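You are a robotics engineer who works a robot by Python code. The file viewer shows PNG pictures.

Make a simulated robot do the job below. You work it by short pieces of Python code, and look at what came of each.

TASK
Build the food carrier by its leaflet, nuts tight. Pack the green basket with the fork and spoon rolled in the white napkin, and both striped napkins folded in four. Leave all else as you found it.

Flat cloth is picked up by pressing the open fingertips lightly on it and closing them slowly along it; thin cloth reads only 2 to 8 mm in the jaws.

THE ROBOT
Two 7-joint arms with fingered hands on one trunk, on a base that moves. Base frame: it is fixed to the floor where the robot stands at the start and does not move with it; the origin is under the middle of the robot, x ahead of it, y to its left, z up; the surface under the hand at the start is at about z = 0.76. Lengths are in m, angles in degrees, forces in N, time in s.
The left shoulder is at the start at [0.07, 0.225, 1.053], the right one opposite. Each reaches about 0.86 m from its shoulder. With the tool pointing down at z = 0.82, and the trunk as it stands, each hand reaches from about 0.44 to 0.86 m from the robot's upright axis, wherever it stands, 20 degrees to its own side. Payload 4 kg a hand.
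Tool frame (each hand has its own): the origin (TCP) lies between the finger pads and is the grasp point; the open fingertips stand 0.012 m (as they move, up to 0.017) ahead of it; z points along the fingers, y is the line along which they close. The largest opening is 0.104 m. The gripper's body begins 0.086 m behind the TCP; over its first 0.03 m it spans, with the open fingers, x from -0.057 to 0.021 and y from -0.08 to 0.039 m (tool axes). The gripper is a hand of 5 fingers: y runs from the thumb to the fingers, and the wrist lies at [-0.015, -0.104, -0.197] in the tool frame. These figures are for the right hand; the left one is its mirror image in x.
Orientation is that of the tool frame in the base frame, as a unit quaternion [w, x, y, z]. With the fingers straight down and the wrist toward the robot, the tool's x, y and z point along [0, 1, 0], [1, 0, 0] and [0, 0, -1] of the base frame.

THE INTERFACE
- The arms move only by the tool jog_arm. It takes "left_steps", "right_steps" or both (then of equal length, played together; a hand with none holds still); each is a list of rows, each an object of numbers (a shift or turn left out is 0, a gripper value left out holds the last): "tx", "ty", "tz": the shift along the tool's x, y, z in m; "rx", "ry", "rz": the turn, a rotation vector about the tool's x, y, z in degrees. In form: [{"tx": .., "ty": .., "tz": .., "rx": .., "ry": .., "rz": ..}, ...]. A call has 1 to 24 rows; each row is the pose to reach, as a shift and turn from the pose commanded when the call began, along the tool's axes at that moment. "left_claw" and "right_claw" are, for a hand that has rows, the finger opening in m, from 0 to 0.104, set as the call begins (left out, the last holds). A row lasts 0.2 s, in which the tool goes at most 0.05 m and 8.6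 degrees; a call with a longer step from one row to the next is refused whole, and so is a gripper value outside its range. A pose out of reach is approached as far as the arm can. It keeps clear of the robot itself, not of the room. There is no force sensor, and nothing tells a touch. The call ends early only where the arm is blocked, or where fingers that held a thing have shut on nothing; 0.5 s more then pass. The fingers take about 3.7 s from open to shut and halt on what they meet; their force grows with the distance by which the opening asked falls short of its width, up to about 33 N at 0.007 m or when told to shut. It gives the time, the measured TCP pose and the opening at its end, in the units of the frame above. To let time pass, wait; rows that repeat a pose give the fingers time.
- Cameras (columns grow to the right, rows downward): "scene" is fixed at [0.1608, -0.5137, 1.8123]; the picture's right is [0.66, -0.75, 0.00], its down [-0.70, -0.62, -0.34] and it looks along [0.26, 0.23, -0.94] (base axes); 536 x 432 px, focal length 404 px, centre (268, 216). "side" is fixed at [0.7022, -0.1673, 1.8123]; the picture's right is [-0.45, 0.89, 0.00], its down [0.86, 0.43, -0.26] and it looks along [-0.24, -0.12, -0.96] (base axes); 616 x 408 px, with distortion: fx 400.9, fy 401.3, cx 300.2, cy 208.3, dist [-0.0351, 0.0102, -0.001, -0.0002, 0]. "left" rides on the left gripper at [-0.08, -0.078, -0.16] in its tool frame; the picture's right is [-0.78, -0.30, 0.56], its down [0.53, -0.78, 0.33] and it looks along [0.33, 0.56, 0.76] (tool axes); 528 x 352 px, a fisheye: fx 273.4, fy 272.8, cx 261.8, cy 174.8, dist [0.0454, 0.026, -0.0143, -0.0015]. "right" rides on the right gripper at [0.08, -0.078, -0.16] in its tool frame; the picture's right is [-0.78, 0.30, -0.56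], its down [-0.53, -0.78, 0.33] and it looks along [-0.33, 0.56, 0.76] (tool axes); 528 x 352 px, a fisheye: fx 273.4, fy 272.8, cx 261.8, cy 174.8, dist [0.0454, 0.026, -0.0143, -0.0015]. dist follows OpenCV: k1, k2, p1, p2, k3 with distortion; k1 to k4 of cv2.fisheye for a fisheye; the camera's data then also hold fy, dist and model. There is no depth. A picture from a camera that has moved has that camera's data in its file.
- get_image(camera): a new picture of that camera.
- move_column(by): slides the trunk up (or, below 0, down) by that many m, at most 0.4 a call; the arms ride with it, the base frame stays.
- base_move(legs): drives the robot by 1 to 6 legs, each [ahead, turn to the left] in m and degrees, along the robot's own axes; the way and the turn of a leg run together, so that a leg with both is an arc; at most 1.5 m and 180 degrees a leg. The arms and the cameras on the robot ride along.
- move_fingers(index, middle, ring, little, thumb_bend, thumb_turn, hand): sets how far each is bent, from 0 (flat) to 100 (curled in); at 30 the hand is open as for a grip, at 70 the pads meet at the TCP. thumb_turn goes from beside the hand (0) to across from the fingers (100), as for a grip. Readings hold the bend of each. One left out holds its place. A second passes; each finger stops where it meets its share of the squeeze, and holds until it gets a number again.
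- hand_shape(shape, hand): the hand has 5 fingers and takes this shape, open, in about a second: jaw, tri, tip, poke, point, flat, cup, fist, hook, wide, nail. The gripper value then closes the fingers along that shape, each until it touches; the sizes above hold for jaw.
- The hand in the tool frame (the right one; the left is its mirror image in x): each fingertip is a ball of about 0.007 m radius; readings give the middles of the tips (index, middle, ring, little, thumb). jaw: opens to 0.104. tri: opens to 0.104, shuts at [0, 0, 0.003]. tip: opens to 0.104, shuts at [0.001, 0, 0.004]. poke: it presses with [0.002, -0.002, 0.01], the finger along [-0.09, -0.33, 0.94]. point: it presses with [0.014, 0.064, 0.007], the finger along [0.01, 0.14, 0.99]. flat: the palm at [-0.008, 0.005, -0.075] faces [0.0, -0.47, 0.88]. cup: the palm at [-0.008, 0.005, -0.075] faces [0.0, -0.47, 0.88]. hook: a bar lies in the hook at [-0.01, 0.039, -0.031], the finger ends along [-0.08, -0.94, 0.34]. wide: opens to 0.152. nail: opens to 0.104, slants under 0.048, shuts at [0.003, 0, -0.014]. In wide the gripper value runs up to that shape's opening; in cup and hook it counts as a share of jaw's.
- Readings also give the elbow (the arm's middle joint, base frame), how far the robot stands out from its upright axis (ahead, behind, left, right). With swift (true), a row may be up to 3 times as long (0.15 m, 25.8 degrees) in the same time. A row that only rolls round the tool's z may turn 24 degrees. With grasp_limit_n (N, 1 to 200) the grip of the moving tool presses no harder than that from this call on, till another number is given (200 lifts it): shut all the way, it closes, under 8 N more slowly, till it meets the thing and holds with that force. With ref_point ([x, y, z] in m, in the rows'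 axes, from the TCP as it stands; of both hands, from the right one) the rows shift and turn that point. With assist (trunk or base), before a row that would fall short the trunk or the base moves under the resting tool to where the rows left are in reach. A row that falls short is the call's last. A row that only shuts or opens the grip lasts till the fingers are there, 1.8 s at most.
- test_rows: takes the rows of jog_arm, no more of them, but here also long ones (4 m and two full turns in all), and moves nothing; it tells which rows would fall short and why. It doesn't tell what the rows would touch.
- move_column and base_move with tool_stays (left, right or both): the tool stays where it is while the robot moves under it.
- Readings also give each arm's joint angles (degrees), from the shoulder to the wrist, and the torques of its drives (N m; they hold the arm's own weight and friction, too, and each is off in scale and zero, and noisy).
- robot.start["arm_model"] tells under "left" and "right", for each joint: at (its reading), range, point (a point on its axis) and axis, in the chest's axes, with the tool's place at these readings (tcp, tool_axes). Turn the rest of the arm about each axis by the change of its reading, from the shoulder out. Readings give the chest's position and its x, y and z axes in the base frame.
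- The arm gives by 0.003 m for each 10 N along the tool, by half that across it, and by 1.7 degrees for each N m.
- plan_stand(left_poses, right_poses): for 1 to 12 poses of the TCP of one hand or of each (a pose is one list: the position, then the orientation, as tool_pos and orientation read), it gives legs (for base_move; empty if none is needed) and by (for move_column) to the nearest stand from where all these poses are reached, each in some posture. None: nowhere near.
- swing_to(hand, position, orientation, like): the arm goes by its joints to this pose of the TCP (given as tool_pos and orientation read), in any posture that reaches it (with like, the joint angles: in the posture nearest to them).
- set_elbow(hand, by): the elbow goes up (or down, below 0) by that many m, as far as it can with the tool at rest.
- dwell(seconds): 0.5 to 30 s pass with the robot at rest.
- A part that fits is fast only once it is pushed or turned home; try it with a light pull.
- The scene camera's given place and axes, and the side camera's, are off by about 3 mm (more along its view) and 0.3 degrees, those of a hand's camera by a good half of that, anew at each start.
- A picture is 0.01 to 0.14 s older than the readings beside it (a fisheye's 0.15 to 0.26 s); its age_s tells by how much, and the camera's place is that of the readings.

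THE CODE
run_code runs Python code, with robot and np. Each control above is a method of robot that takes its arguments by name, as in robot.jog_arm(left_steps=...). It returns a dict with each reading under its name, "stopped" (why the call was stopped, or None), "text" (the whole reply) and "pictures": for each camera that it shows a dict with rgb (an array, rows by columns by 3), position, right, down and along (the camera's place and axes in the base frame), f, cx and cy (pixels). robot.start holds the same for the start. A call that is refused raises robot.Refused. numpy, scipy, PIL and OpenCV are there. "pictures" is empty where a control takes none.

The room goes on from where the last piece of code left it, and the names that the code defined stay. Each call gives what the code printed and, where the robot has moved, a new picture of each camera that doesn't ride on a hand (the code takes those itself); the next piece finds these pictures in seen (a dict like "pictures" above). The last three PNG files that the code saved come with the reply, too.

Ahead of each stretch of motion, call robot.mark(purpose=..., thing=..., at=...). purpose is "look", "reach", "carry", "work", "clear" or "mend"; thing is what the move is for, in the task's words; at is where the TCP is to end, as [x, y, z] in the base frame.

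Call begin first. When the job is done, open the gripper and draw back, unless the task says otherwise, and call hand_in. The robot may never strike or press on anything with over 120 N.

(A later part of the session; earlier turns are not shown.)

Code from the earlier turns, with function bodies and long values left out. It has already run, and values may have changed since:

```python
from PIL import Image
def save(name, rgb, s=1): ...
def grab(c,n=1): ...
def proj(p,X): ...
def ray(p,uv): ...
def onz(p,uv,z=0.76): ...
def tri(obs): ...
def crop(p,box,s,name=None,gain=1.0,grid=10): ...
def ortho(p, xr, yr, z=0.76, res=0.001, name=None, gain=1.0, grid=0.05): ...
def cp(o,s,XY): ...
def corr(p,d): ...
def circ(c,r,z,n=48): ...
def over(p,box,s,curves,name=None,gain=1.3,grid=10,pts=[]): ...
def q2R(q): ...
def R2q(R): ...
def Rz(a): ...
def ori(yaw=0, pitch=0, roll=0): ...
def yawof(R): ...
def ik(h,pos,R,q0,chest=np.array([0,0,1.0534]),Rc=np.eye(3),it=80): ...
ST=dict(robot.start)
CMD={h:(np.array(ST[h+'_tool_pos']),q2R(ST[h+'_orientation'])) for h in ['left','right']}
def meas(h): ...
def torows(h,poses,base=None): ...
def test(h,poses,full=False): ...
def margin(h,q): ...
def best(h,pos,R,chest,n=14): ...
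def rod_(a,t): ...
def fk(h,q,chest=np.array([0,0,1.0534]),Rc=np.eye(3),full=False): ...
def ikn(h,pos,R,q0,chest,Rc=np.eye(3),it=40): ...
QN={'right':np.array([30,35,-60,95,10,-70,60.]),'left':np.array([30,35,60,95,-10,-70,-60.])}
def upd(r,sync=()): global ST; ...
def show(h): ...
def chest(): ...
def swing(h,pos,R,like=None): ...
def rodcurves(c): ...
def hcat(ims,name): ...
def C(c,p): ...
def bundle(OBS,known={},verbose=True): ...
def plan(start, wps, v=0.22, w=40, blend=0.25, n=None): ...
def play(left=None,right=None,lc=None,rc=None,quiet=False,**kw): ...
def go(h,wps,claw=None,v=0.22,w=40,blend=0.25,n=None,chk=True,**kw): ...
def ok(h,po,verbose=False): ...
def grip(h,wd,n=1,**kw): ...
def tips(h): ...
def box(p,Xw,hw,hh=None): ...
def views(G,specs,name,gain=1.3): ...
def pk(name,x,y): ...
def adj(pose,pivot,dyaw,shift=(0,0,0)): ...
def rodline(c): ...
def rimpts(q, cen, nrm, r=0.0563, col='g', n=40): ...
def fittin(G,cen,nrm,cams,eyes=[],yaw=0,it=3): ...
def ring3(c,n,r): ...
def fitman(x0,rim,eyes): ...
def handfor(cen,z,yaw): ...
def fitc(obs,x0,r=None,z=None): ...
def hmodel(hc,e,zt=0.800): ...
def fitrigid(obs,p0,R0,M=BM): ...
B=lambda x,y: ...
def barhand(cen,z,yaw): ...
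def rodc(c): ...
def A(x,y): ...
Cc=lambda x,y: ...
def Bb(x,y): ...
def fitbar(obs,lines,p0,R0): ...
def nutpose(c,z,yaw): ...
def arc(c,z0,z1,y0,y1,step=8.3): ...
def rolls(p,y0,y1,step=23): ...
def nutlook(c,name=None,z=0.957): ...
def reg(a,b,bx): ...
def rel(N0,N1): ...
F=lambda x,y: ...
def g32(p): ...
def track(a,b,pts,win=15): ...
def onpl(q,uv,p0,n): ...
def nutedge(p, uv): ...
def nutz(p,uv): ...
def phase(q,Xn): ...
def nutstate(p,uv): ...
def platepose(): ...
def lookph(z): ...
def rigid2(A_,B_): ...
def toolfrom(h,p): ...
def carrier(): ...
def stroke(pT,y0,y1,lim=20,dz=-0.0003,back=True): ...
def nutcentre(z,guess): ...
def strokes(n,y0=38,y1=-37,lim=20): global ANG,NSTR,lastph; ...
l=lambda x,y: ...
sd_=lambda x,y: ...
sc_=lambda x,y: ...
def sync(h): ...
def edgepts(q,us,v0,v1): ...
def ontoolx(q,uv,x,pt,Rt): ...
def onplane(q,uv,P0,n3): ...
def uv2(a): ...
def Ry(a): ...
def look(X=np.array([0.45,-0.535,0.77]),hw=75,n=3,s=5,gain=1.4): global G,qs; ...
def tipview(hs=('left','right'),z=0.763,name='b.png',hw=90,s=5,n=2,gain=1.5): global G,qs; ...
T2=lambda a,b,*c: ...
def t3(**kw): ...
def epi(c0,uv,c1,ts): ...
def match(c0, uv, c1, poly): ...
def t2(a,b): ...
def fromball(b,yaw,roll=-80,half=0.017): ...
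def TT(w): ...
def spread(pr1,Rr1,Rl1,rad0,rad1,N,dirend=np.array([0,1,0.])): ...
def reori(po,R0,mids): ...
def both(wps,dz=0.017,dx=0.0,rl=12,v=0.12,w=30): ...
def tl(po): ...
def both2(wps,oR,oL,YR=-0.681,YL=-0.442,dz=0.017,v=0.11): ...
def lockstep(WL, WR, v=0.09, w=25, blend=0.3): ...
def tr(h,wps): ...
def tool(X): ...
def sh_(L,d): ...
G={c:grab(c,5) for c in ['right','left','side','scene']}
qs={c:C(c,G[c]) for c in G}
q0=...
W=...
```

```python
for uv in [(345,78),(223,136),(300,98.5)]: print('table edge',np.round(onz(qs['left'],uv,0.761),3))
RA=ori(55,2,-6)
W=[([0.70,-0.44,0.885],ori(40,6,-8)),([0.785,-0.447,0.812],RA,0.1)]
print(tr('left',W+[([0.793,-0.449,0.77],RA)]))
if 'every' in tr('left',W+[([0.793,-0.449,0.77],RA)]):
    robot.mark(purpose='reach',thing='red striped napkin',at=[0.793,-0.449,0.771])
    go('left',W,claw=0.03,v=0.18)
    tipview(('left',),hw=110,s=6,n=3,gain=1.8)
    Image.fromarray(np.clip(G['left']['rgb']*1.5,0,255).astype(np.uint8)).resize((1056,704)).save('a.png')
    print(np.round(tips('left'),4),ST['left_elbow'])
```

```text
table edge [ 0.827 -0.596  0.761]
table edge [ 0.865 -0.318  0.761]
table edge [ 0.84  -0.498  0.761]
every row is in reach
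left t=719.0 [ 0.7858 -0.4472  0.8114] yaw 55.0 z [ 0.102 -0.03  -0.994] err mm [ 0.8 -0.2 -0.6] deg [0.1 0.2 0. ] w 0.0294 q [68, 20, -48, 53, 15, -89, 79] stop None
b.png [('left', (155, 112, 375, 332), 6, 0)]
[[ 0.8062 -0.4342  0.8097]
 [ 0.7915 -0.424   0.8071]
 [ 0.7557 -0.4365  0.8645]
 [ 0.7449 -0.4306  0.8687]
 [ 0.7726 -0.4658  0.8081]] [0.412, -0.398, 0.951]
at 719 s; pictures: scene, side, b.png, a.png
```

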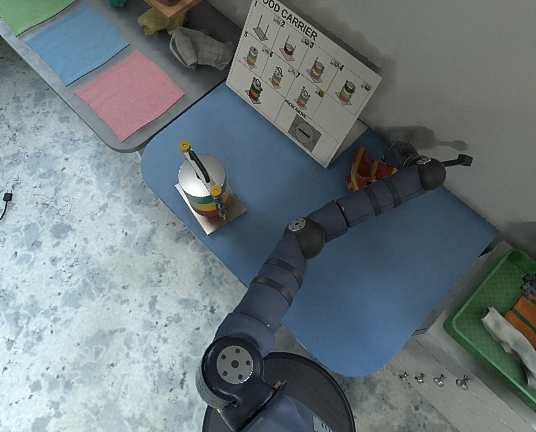

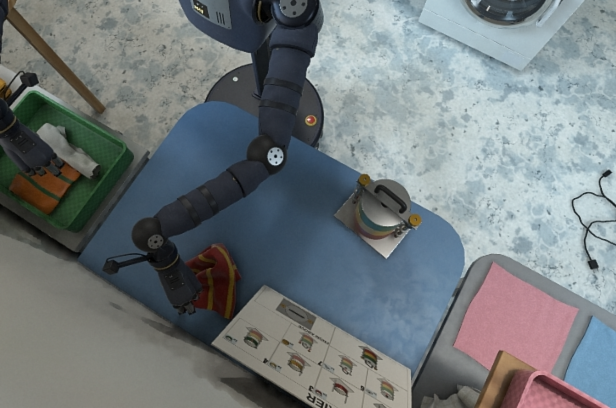

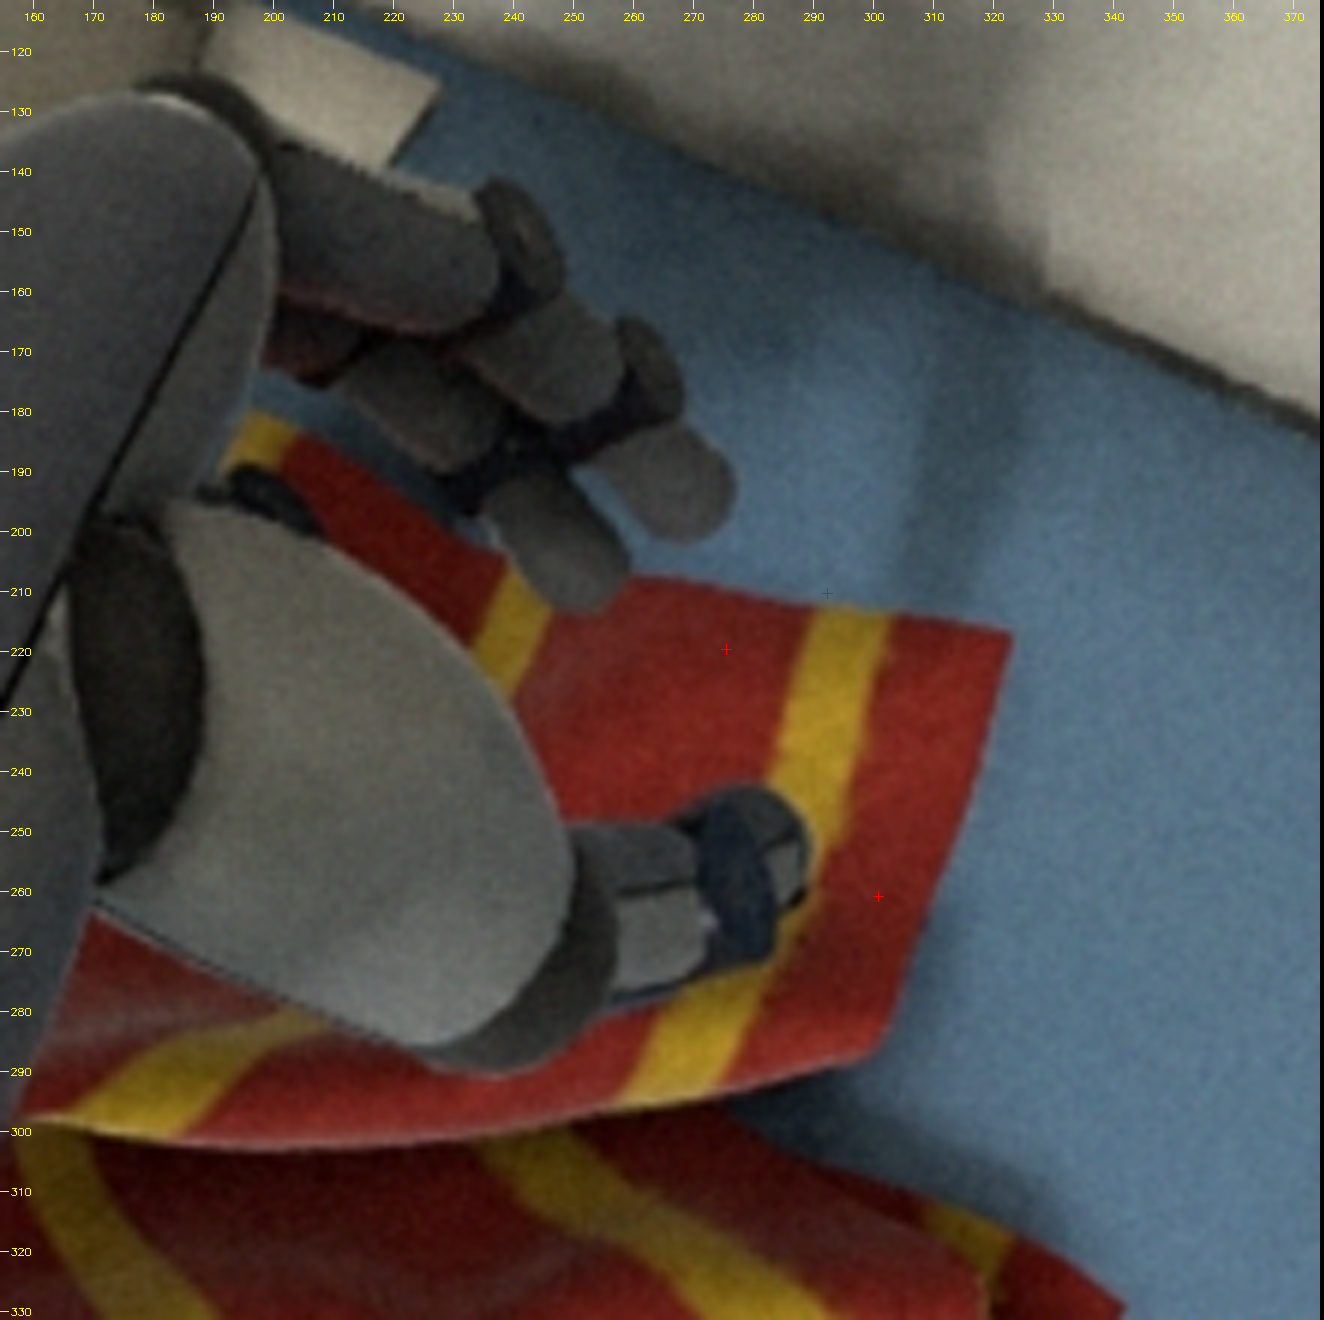

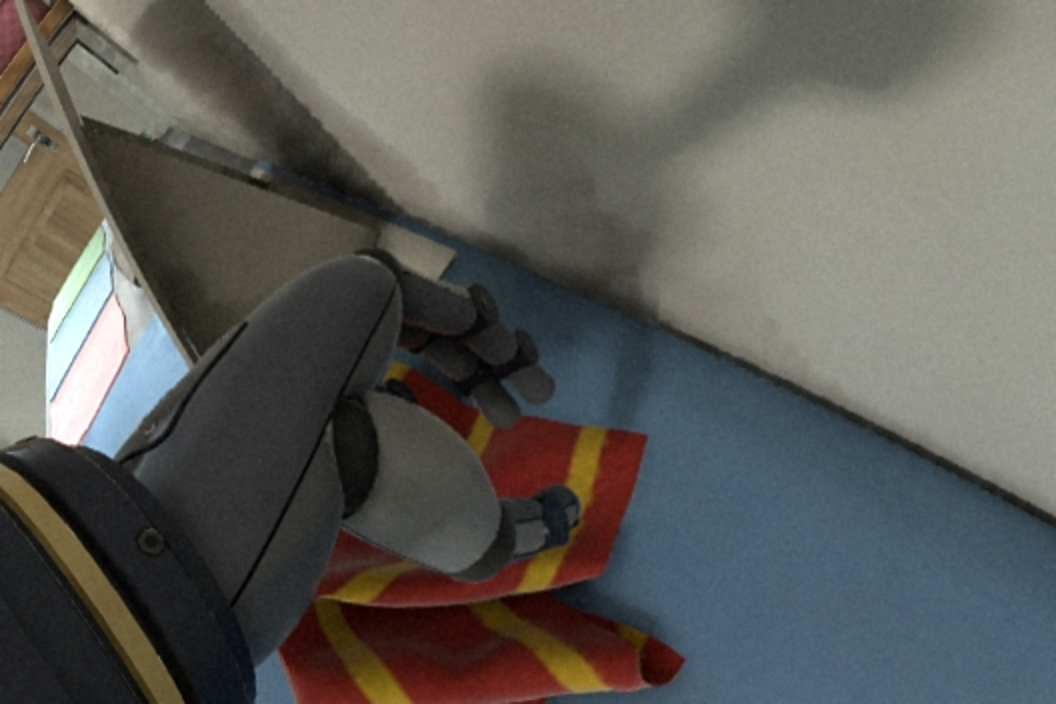

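```python
ql=qs['left']; G={c:grab(c,2) for c in ['side','scene']}; qs={c:C(c,G[c]) for c in G}; qs['left']=ql
print('A',t3(side=(177.5,304),scene=(403.5,171),left=(323.3,216.8)))
for uv in [(323.3,216.8),(301,286),(260,207),(310,260)]: print(uv,np.round(onz(ql,uv,0.762),4))
print(np.round(onz(ql,(329,162),0.761),3),np.round(onz(ql,(500,247),0.761),3))
print(ST['left_joint torques'])
```

```text
A ([0.815, -0.459, 0.756], [0.22, 0.48, 1.19])
(323.3, 216.8) [ 0.8138 -0.4627  0.762 ]
(301, 286) [ 0.7553 -0.4771  0.762 ]
(260, 207) [ 0.7943 -0.4013  0.762 ]
(310, 260) [ 0.7772 -0.472   0.762 ]
[ 0.861 -0.441  0.761] [ 0.851 -0.598  0.761]
[15.76, 0.61, 2.77, 3.79, -0.95, 0.29, 0.12]
at 719 s; pictures: none, as the robot has not moved
```

```python
robot.mark(purpose='reach',thing='red striped napkin',at=[0.792,-0.4503,0.7715])
go('left',[([0.7912,-0.4503,0.785],RA,0.06),([0.7912,-0.4503,0.7718],RA,0.025)])
print(np.round(tips('left'),4),ST['left_joint torques'])
tipview(('left',),hw=70,s=8,n=3,gain=2.2)
```

```text
left t=720.6 [ 0.7922 -0.4506  0.7725] yaw 55.0 z [ 0.102 -0.03  -0.994] err mm [ 1.  -0.3  0.7] deg [0.1 0.2 0. ] w 0.0294 q [66, 17, -49, 47, 13, -84, 80] stop None
[[ 0.8126 -0.4376  0.7708]
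 [ 0.7979 -0.4274  0.7682]
 [ 0.7621 -0.4399  0.8256]
 [ 0.7513 -0.434   0.8298]
 [ 0.779  -0.4692  0.7692]] [15.23, -0.02, 2.61, 3.08, -0.7, 0.47, 0.06]
b.png [('left', (195, 152, 335, 292), 8, 0)]
at 721 s; pictures: scene, side, b.png
```

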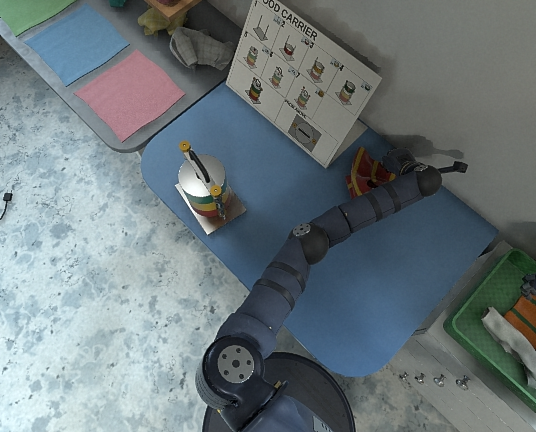

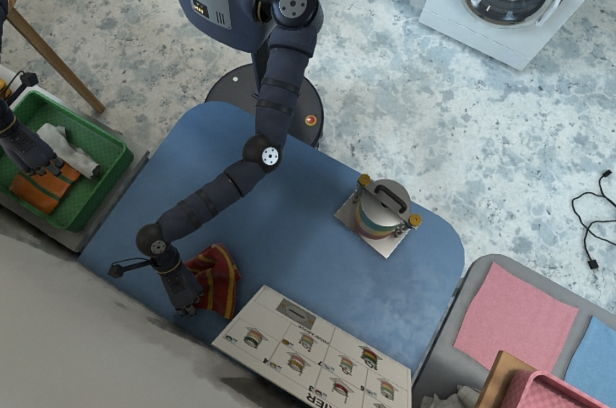

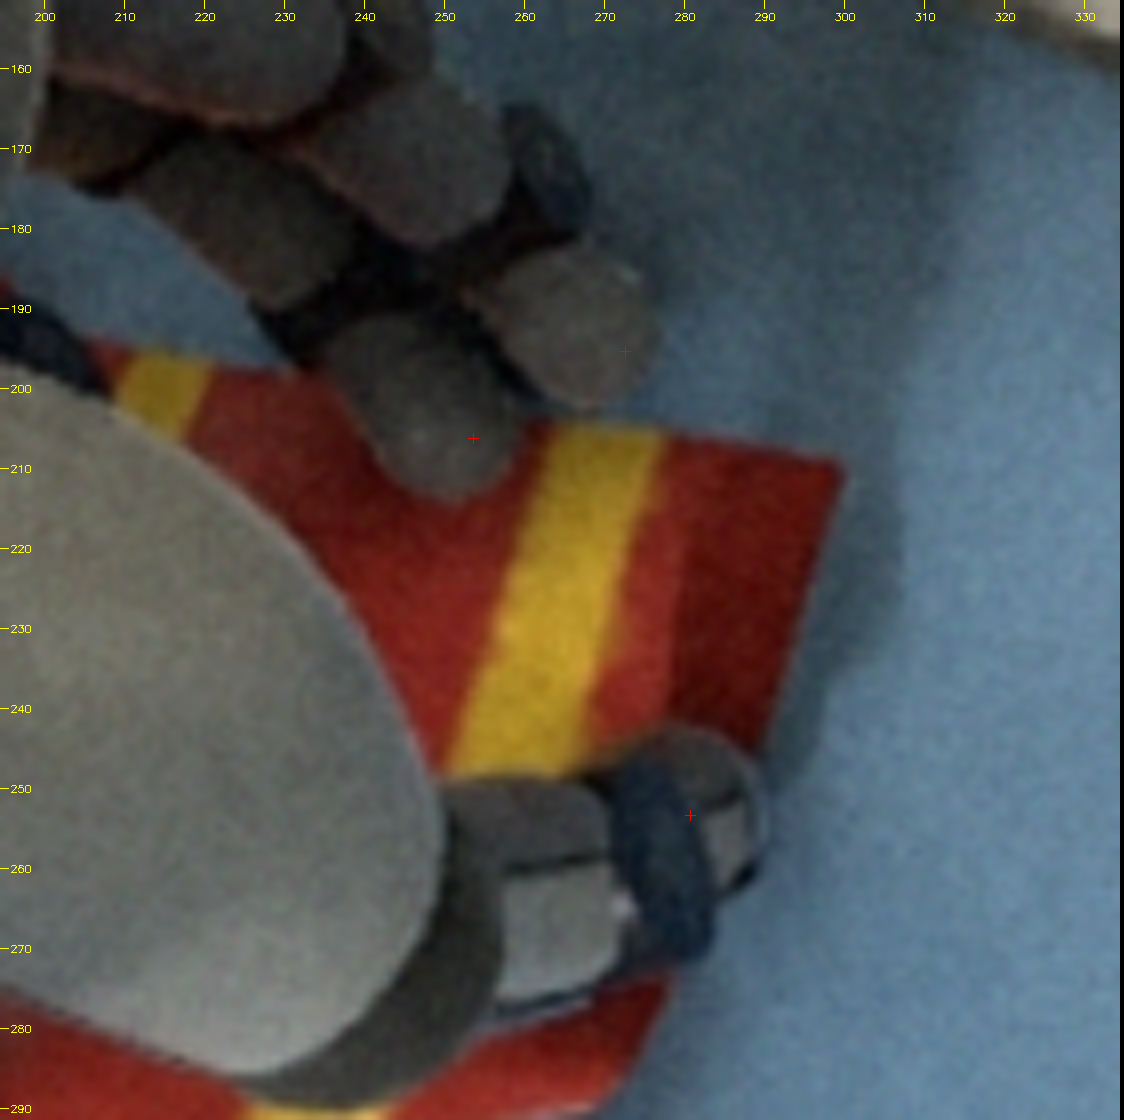

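```python
robot.mark(purpose='work',thing='red striped napkin',at=[0.792,-0.4503,0.7715])
p=CMD['left'][0]
play(left=[(p+[0,0,-0.0005],RA)]*8,lc=0.0,grasp_limit_n=4)
print(np.round(ST['left_fingertips'],4),ST['left_joint torques'])
tipview(('left',),z=None,hw=70,s=8,n=3,gain=2.2)
```

```text
left t=724.0 [ 0.792  -0.4502  0.7733] yaw 55.0 z [ 0.103 -0.031 -0.994] err mm [0.8 0.1 2. ] deg [0.1 0.1 0. ] w 0.0 q [66, 17, -48, 47, 13, -84, 80] stop None
[[-0.0075  0.0035  0.004 ]
 [ 0.0077  0.005   0.0041]
 [ 0.0246 -0.0053 -0.0629]
 [ 0.0379 -0.0064 -0.0676]
 [-0.0002 -0.0102  0.0051]] [13.52, 0.09, 2.3, 3.01, -0.18, -0.02, -0.01]
b.png [('left', (195, 152, 335, 292), 8, 0)]
at 724 s; pictures: scene, side, b.png
```

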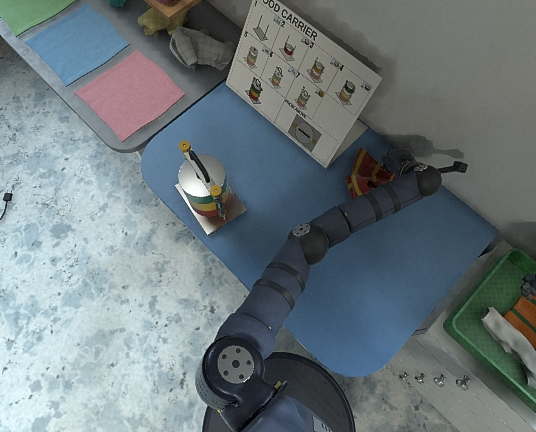

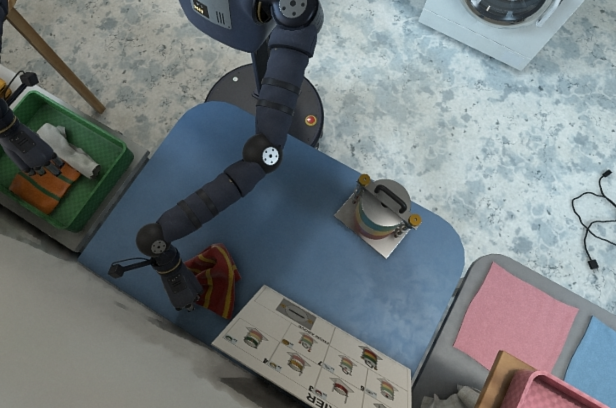

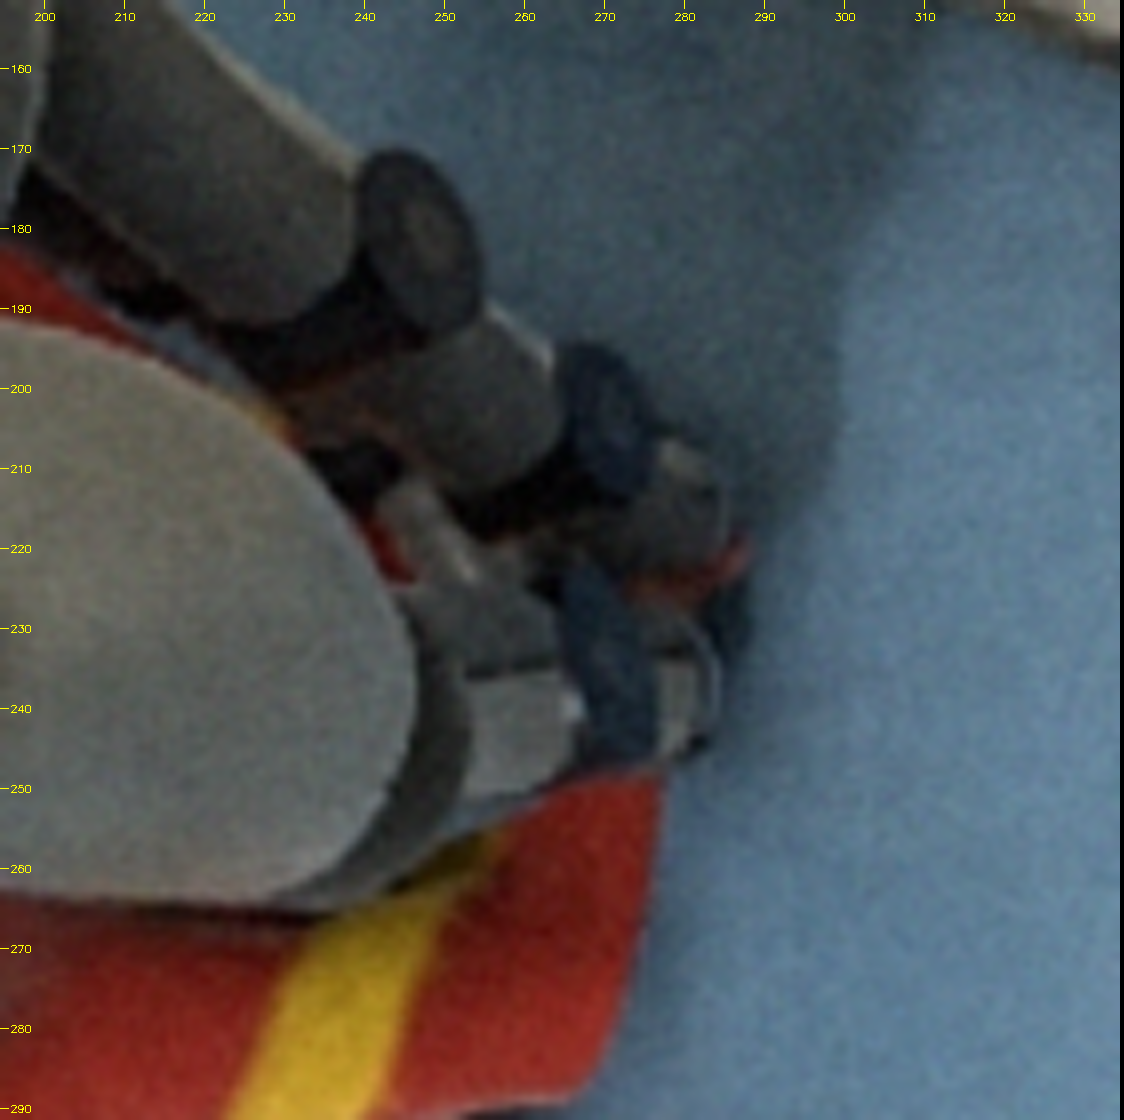

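```python
robot.mark(purpose='carry',thing='red striped napkin',at=[0.55,-0.55,1.19])
p=CMD['left'][0]
play(left=[(p+[0,0,0.001],RA)]*2,lc=0.0,grasp_limit_n=14)
go('left',[([0.788,-0.449,0.79],RA,0.04),([0.765,-0.445,0.85],ori(48,2,-15),0.08)])
print(np.round(ST['left_fingertips'],4))
look([0.72,-0.44,0.82],75,2,5)
```

```text
left t=724.9 [ 0.7921 -0.4501  0.7733] yaw 55.0 z [ 0.103 -0.031 -0.994] err mm [0.9 0.2 1. ] deg [0.1 0.1 0. ] w 0.0 q [66, 17, -48, 47, 13, -84, 80] stop None
left t=727.0 [ 0.7657 -0.4451  0.8495] yaw 47.8 z [ 0.211 -0.146 -0.966] err mm [ 0.7 -0.1 -0.5] deg [ 0.2  0.2 -0.2] w 0.0 q [62, 30, -43, 73, 20, -89, 78] stop None
[[-0.0091  0.0009  0.0031]
 [ 0.0087  0.0018  0.0034]
 [ 0.0249 -0.0044 -0.0655]
 [ 0.0372 -0.0059 -0.0703]
 [ 0.0008 -0.0099  0.0053]]
b.png [('scene', (310, 105, 460, 255), 5, 0), ('side', (121, 197, 271, 347), 5, 754)]
at 727 s; pictures: scene, side, a.png, b.png
```

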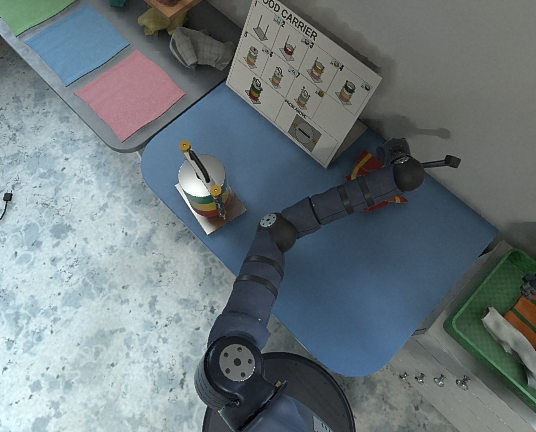

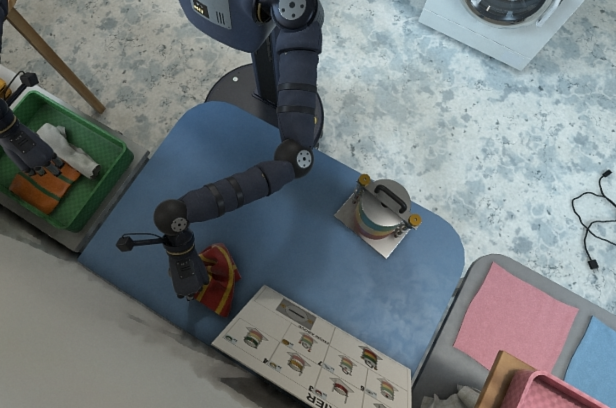

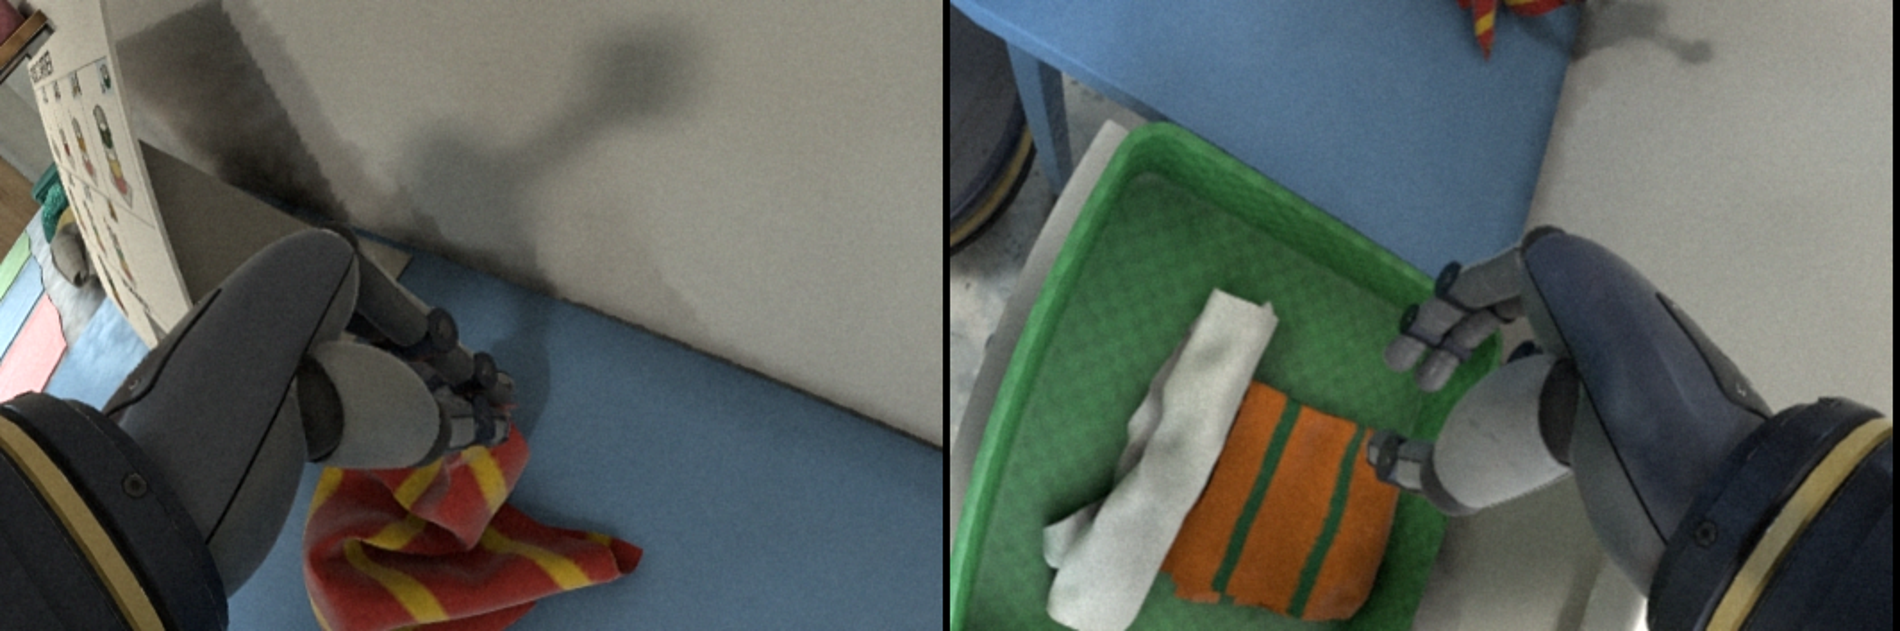

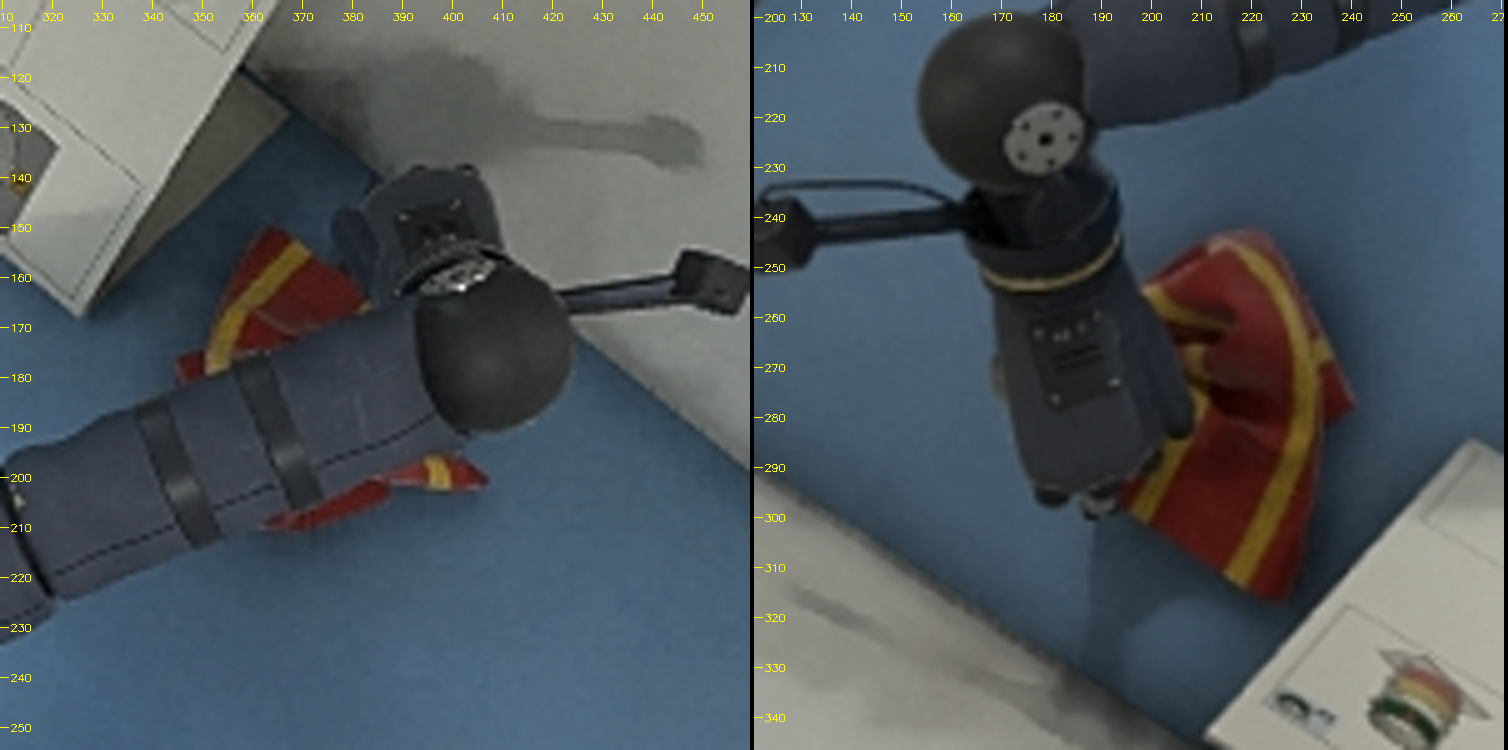

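```python
WL=[([0.72,-0.46,0.99],ori(32,0,-35)),([0.65,-0.50,1.13],ori(12,0,-58)),([0.57,-0.55,1.19],ori(0,0,-70))]
WR=[([0.62,-0.83,0.98],ori(55,-10,12)),([0.58,-0.76,1.05],ori(25,-3,45)),([0.56,-0.69,1.10],ori(0,0,70))]
print(tr('left',WL)); print(tr('right',WR))
a,b=lockstep(WL,WR,v=0.14,w=35,blend=0.4)
if ok('left',a) and ok('right',b):
    robot.mark(purpose='carry',thing='red striped napkin',at=[0.57,-0.55,1.19])
    play(left=a,right=b)
    print(ST['left_elbow'],np.round(ST['left_fingertips'],4))
    look([0.57,-0.55,1.05],75,3,5)
```

```text
every row is in reach
every row is in reach
left t=731.4 [ 0.5713 -0.55    1.1897] yaw -0.1 z [-0.    -0.94  -0.342] err mm [ 1.3  0.  -0.3] deg [-0.  -0.2 -0.1] w 0.0 q [64, 37, -4, 105, 79, -85, 74] stop None
right t=731.4 [ 0.561  -0.69    1.0992] yaw 0.2 z [-0.004  0.938 -0.347] err mm [ 1.   0.  -0.8] deg [-0.3  0.   0.2] w 0.0237 q [136, 33, -131, 110, 126, 5, 75] stop None
[0.369, -0.295, 0.955] [[-0.0091  0.0006  0.0032]
 [ 0.009   0.0019  0.0054]
 [ 0.0249 -0.0044 -0.0655]
 [ 0.0372 -0.0059 -0.0703]
 [ 0.0008 -0.0099  0.0053]]
b.png [('scene', (342, 140, 492, 290), 5, 0), ('side', (84, 94, 234, 244), 5, 754)]
at 736 s; pictures: scene, side, a.png, b.png
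```

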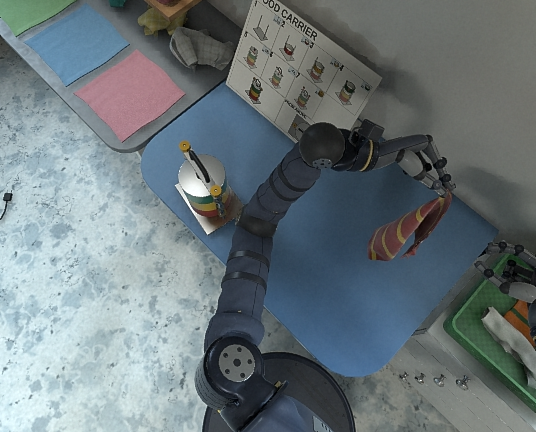

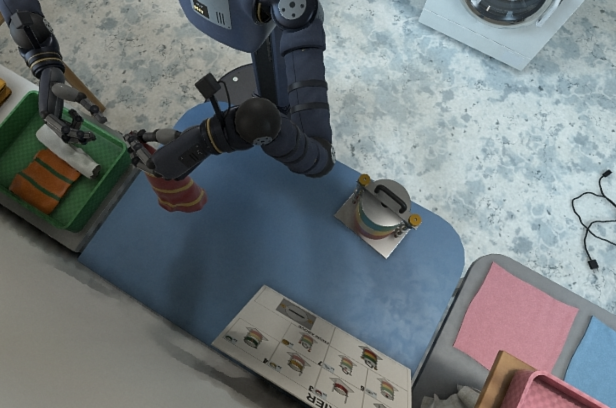

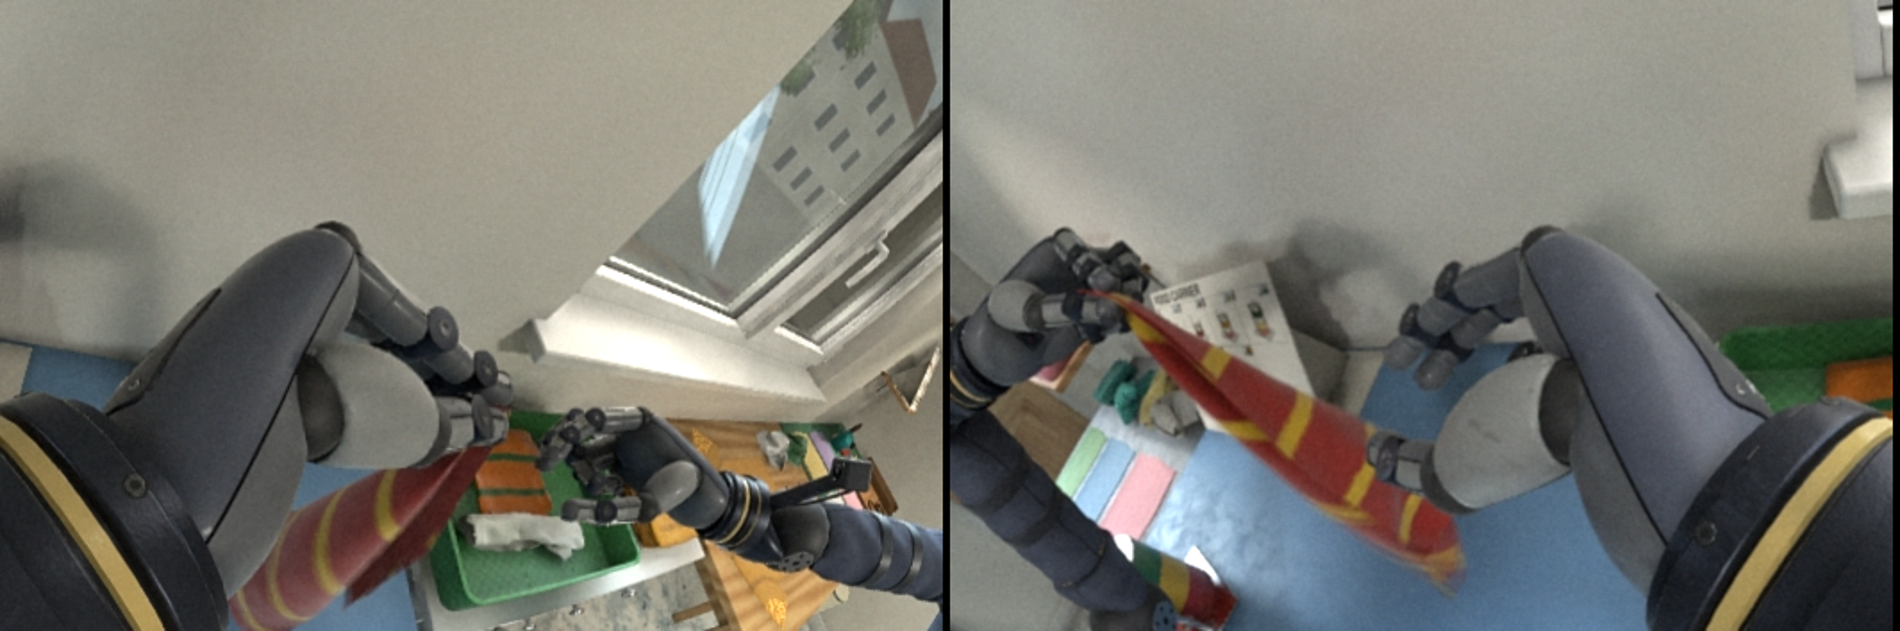

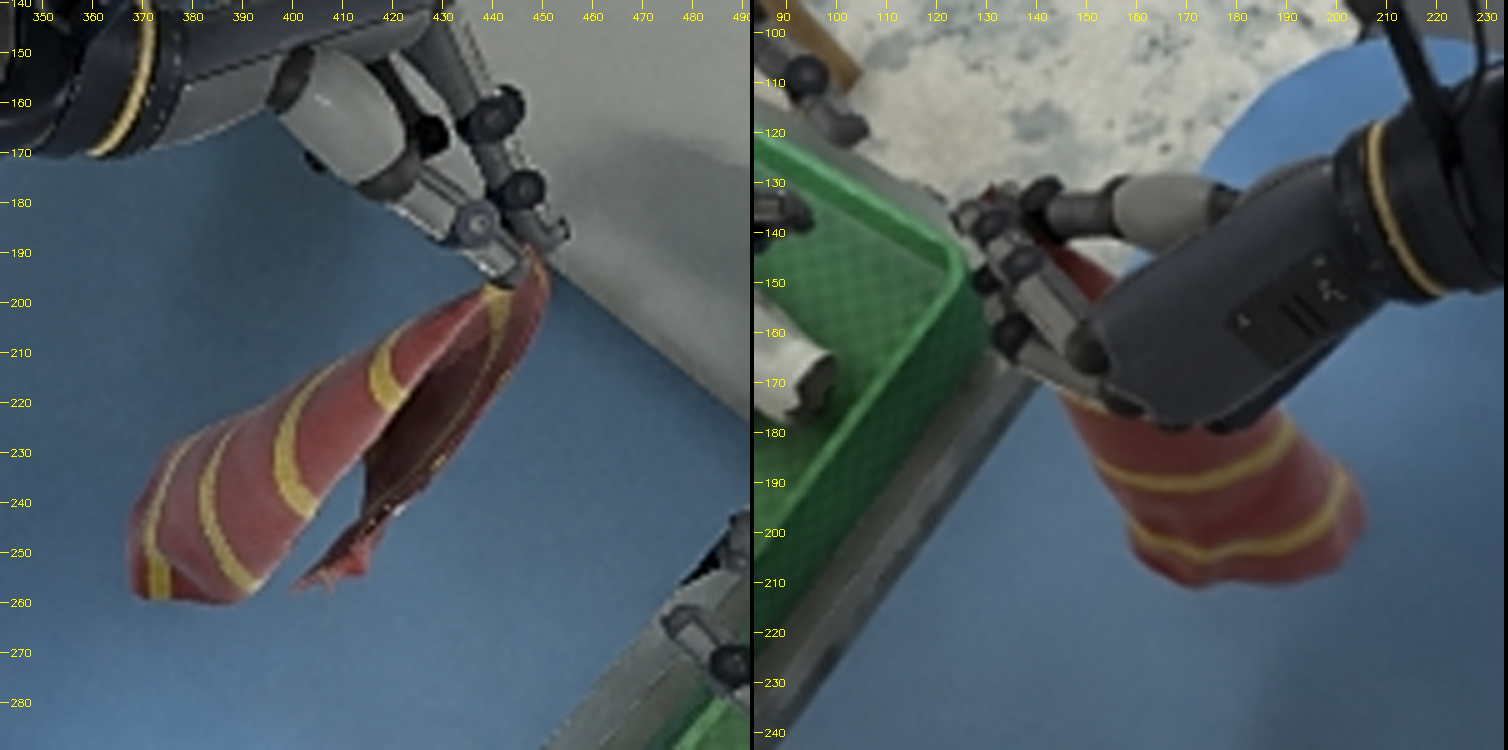

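```python
look([0.57,-0.55,1.05],75,3,5)
crop(qs['right'],(50,130,320,352),6,'a.png',gain=1.7)
crop(qs['left'],(110,210,310,352),6,'c.png',gain=1.7)
```

```text
b.png [('scene', (342, 140, 492, 290), 5, 0), ('side', (84, 94, 234, 244), 5, 754)]
at 736 s; pictures: b.png, a.png, c.png
```

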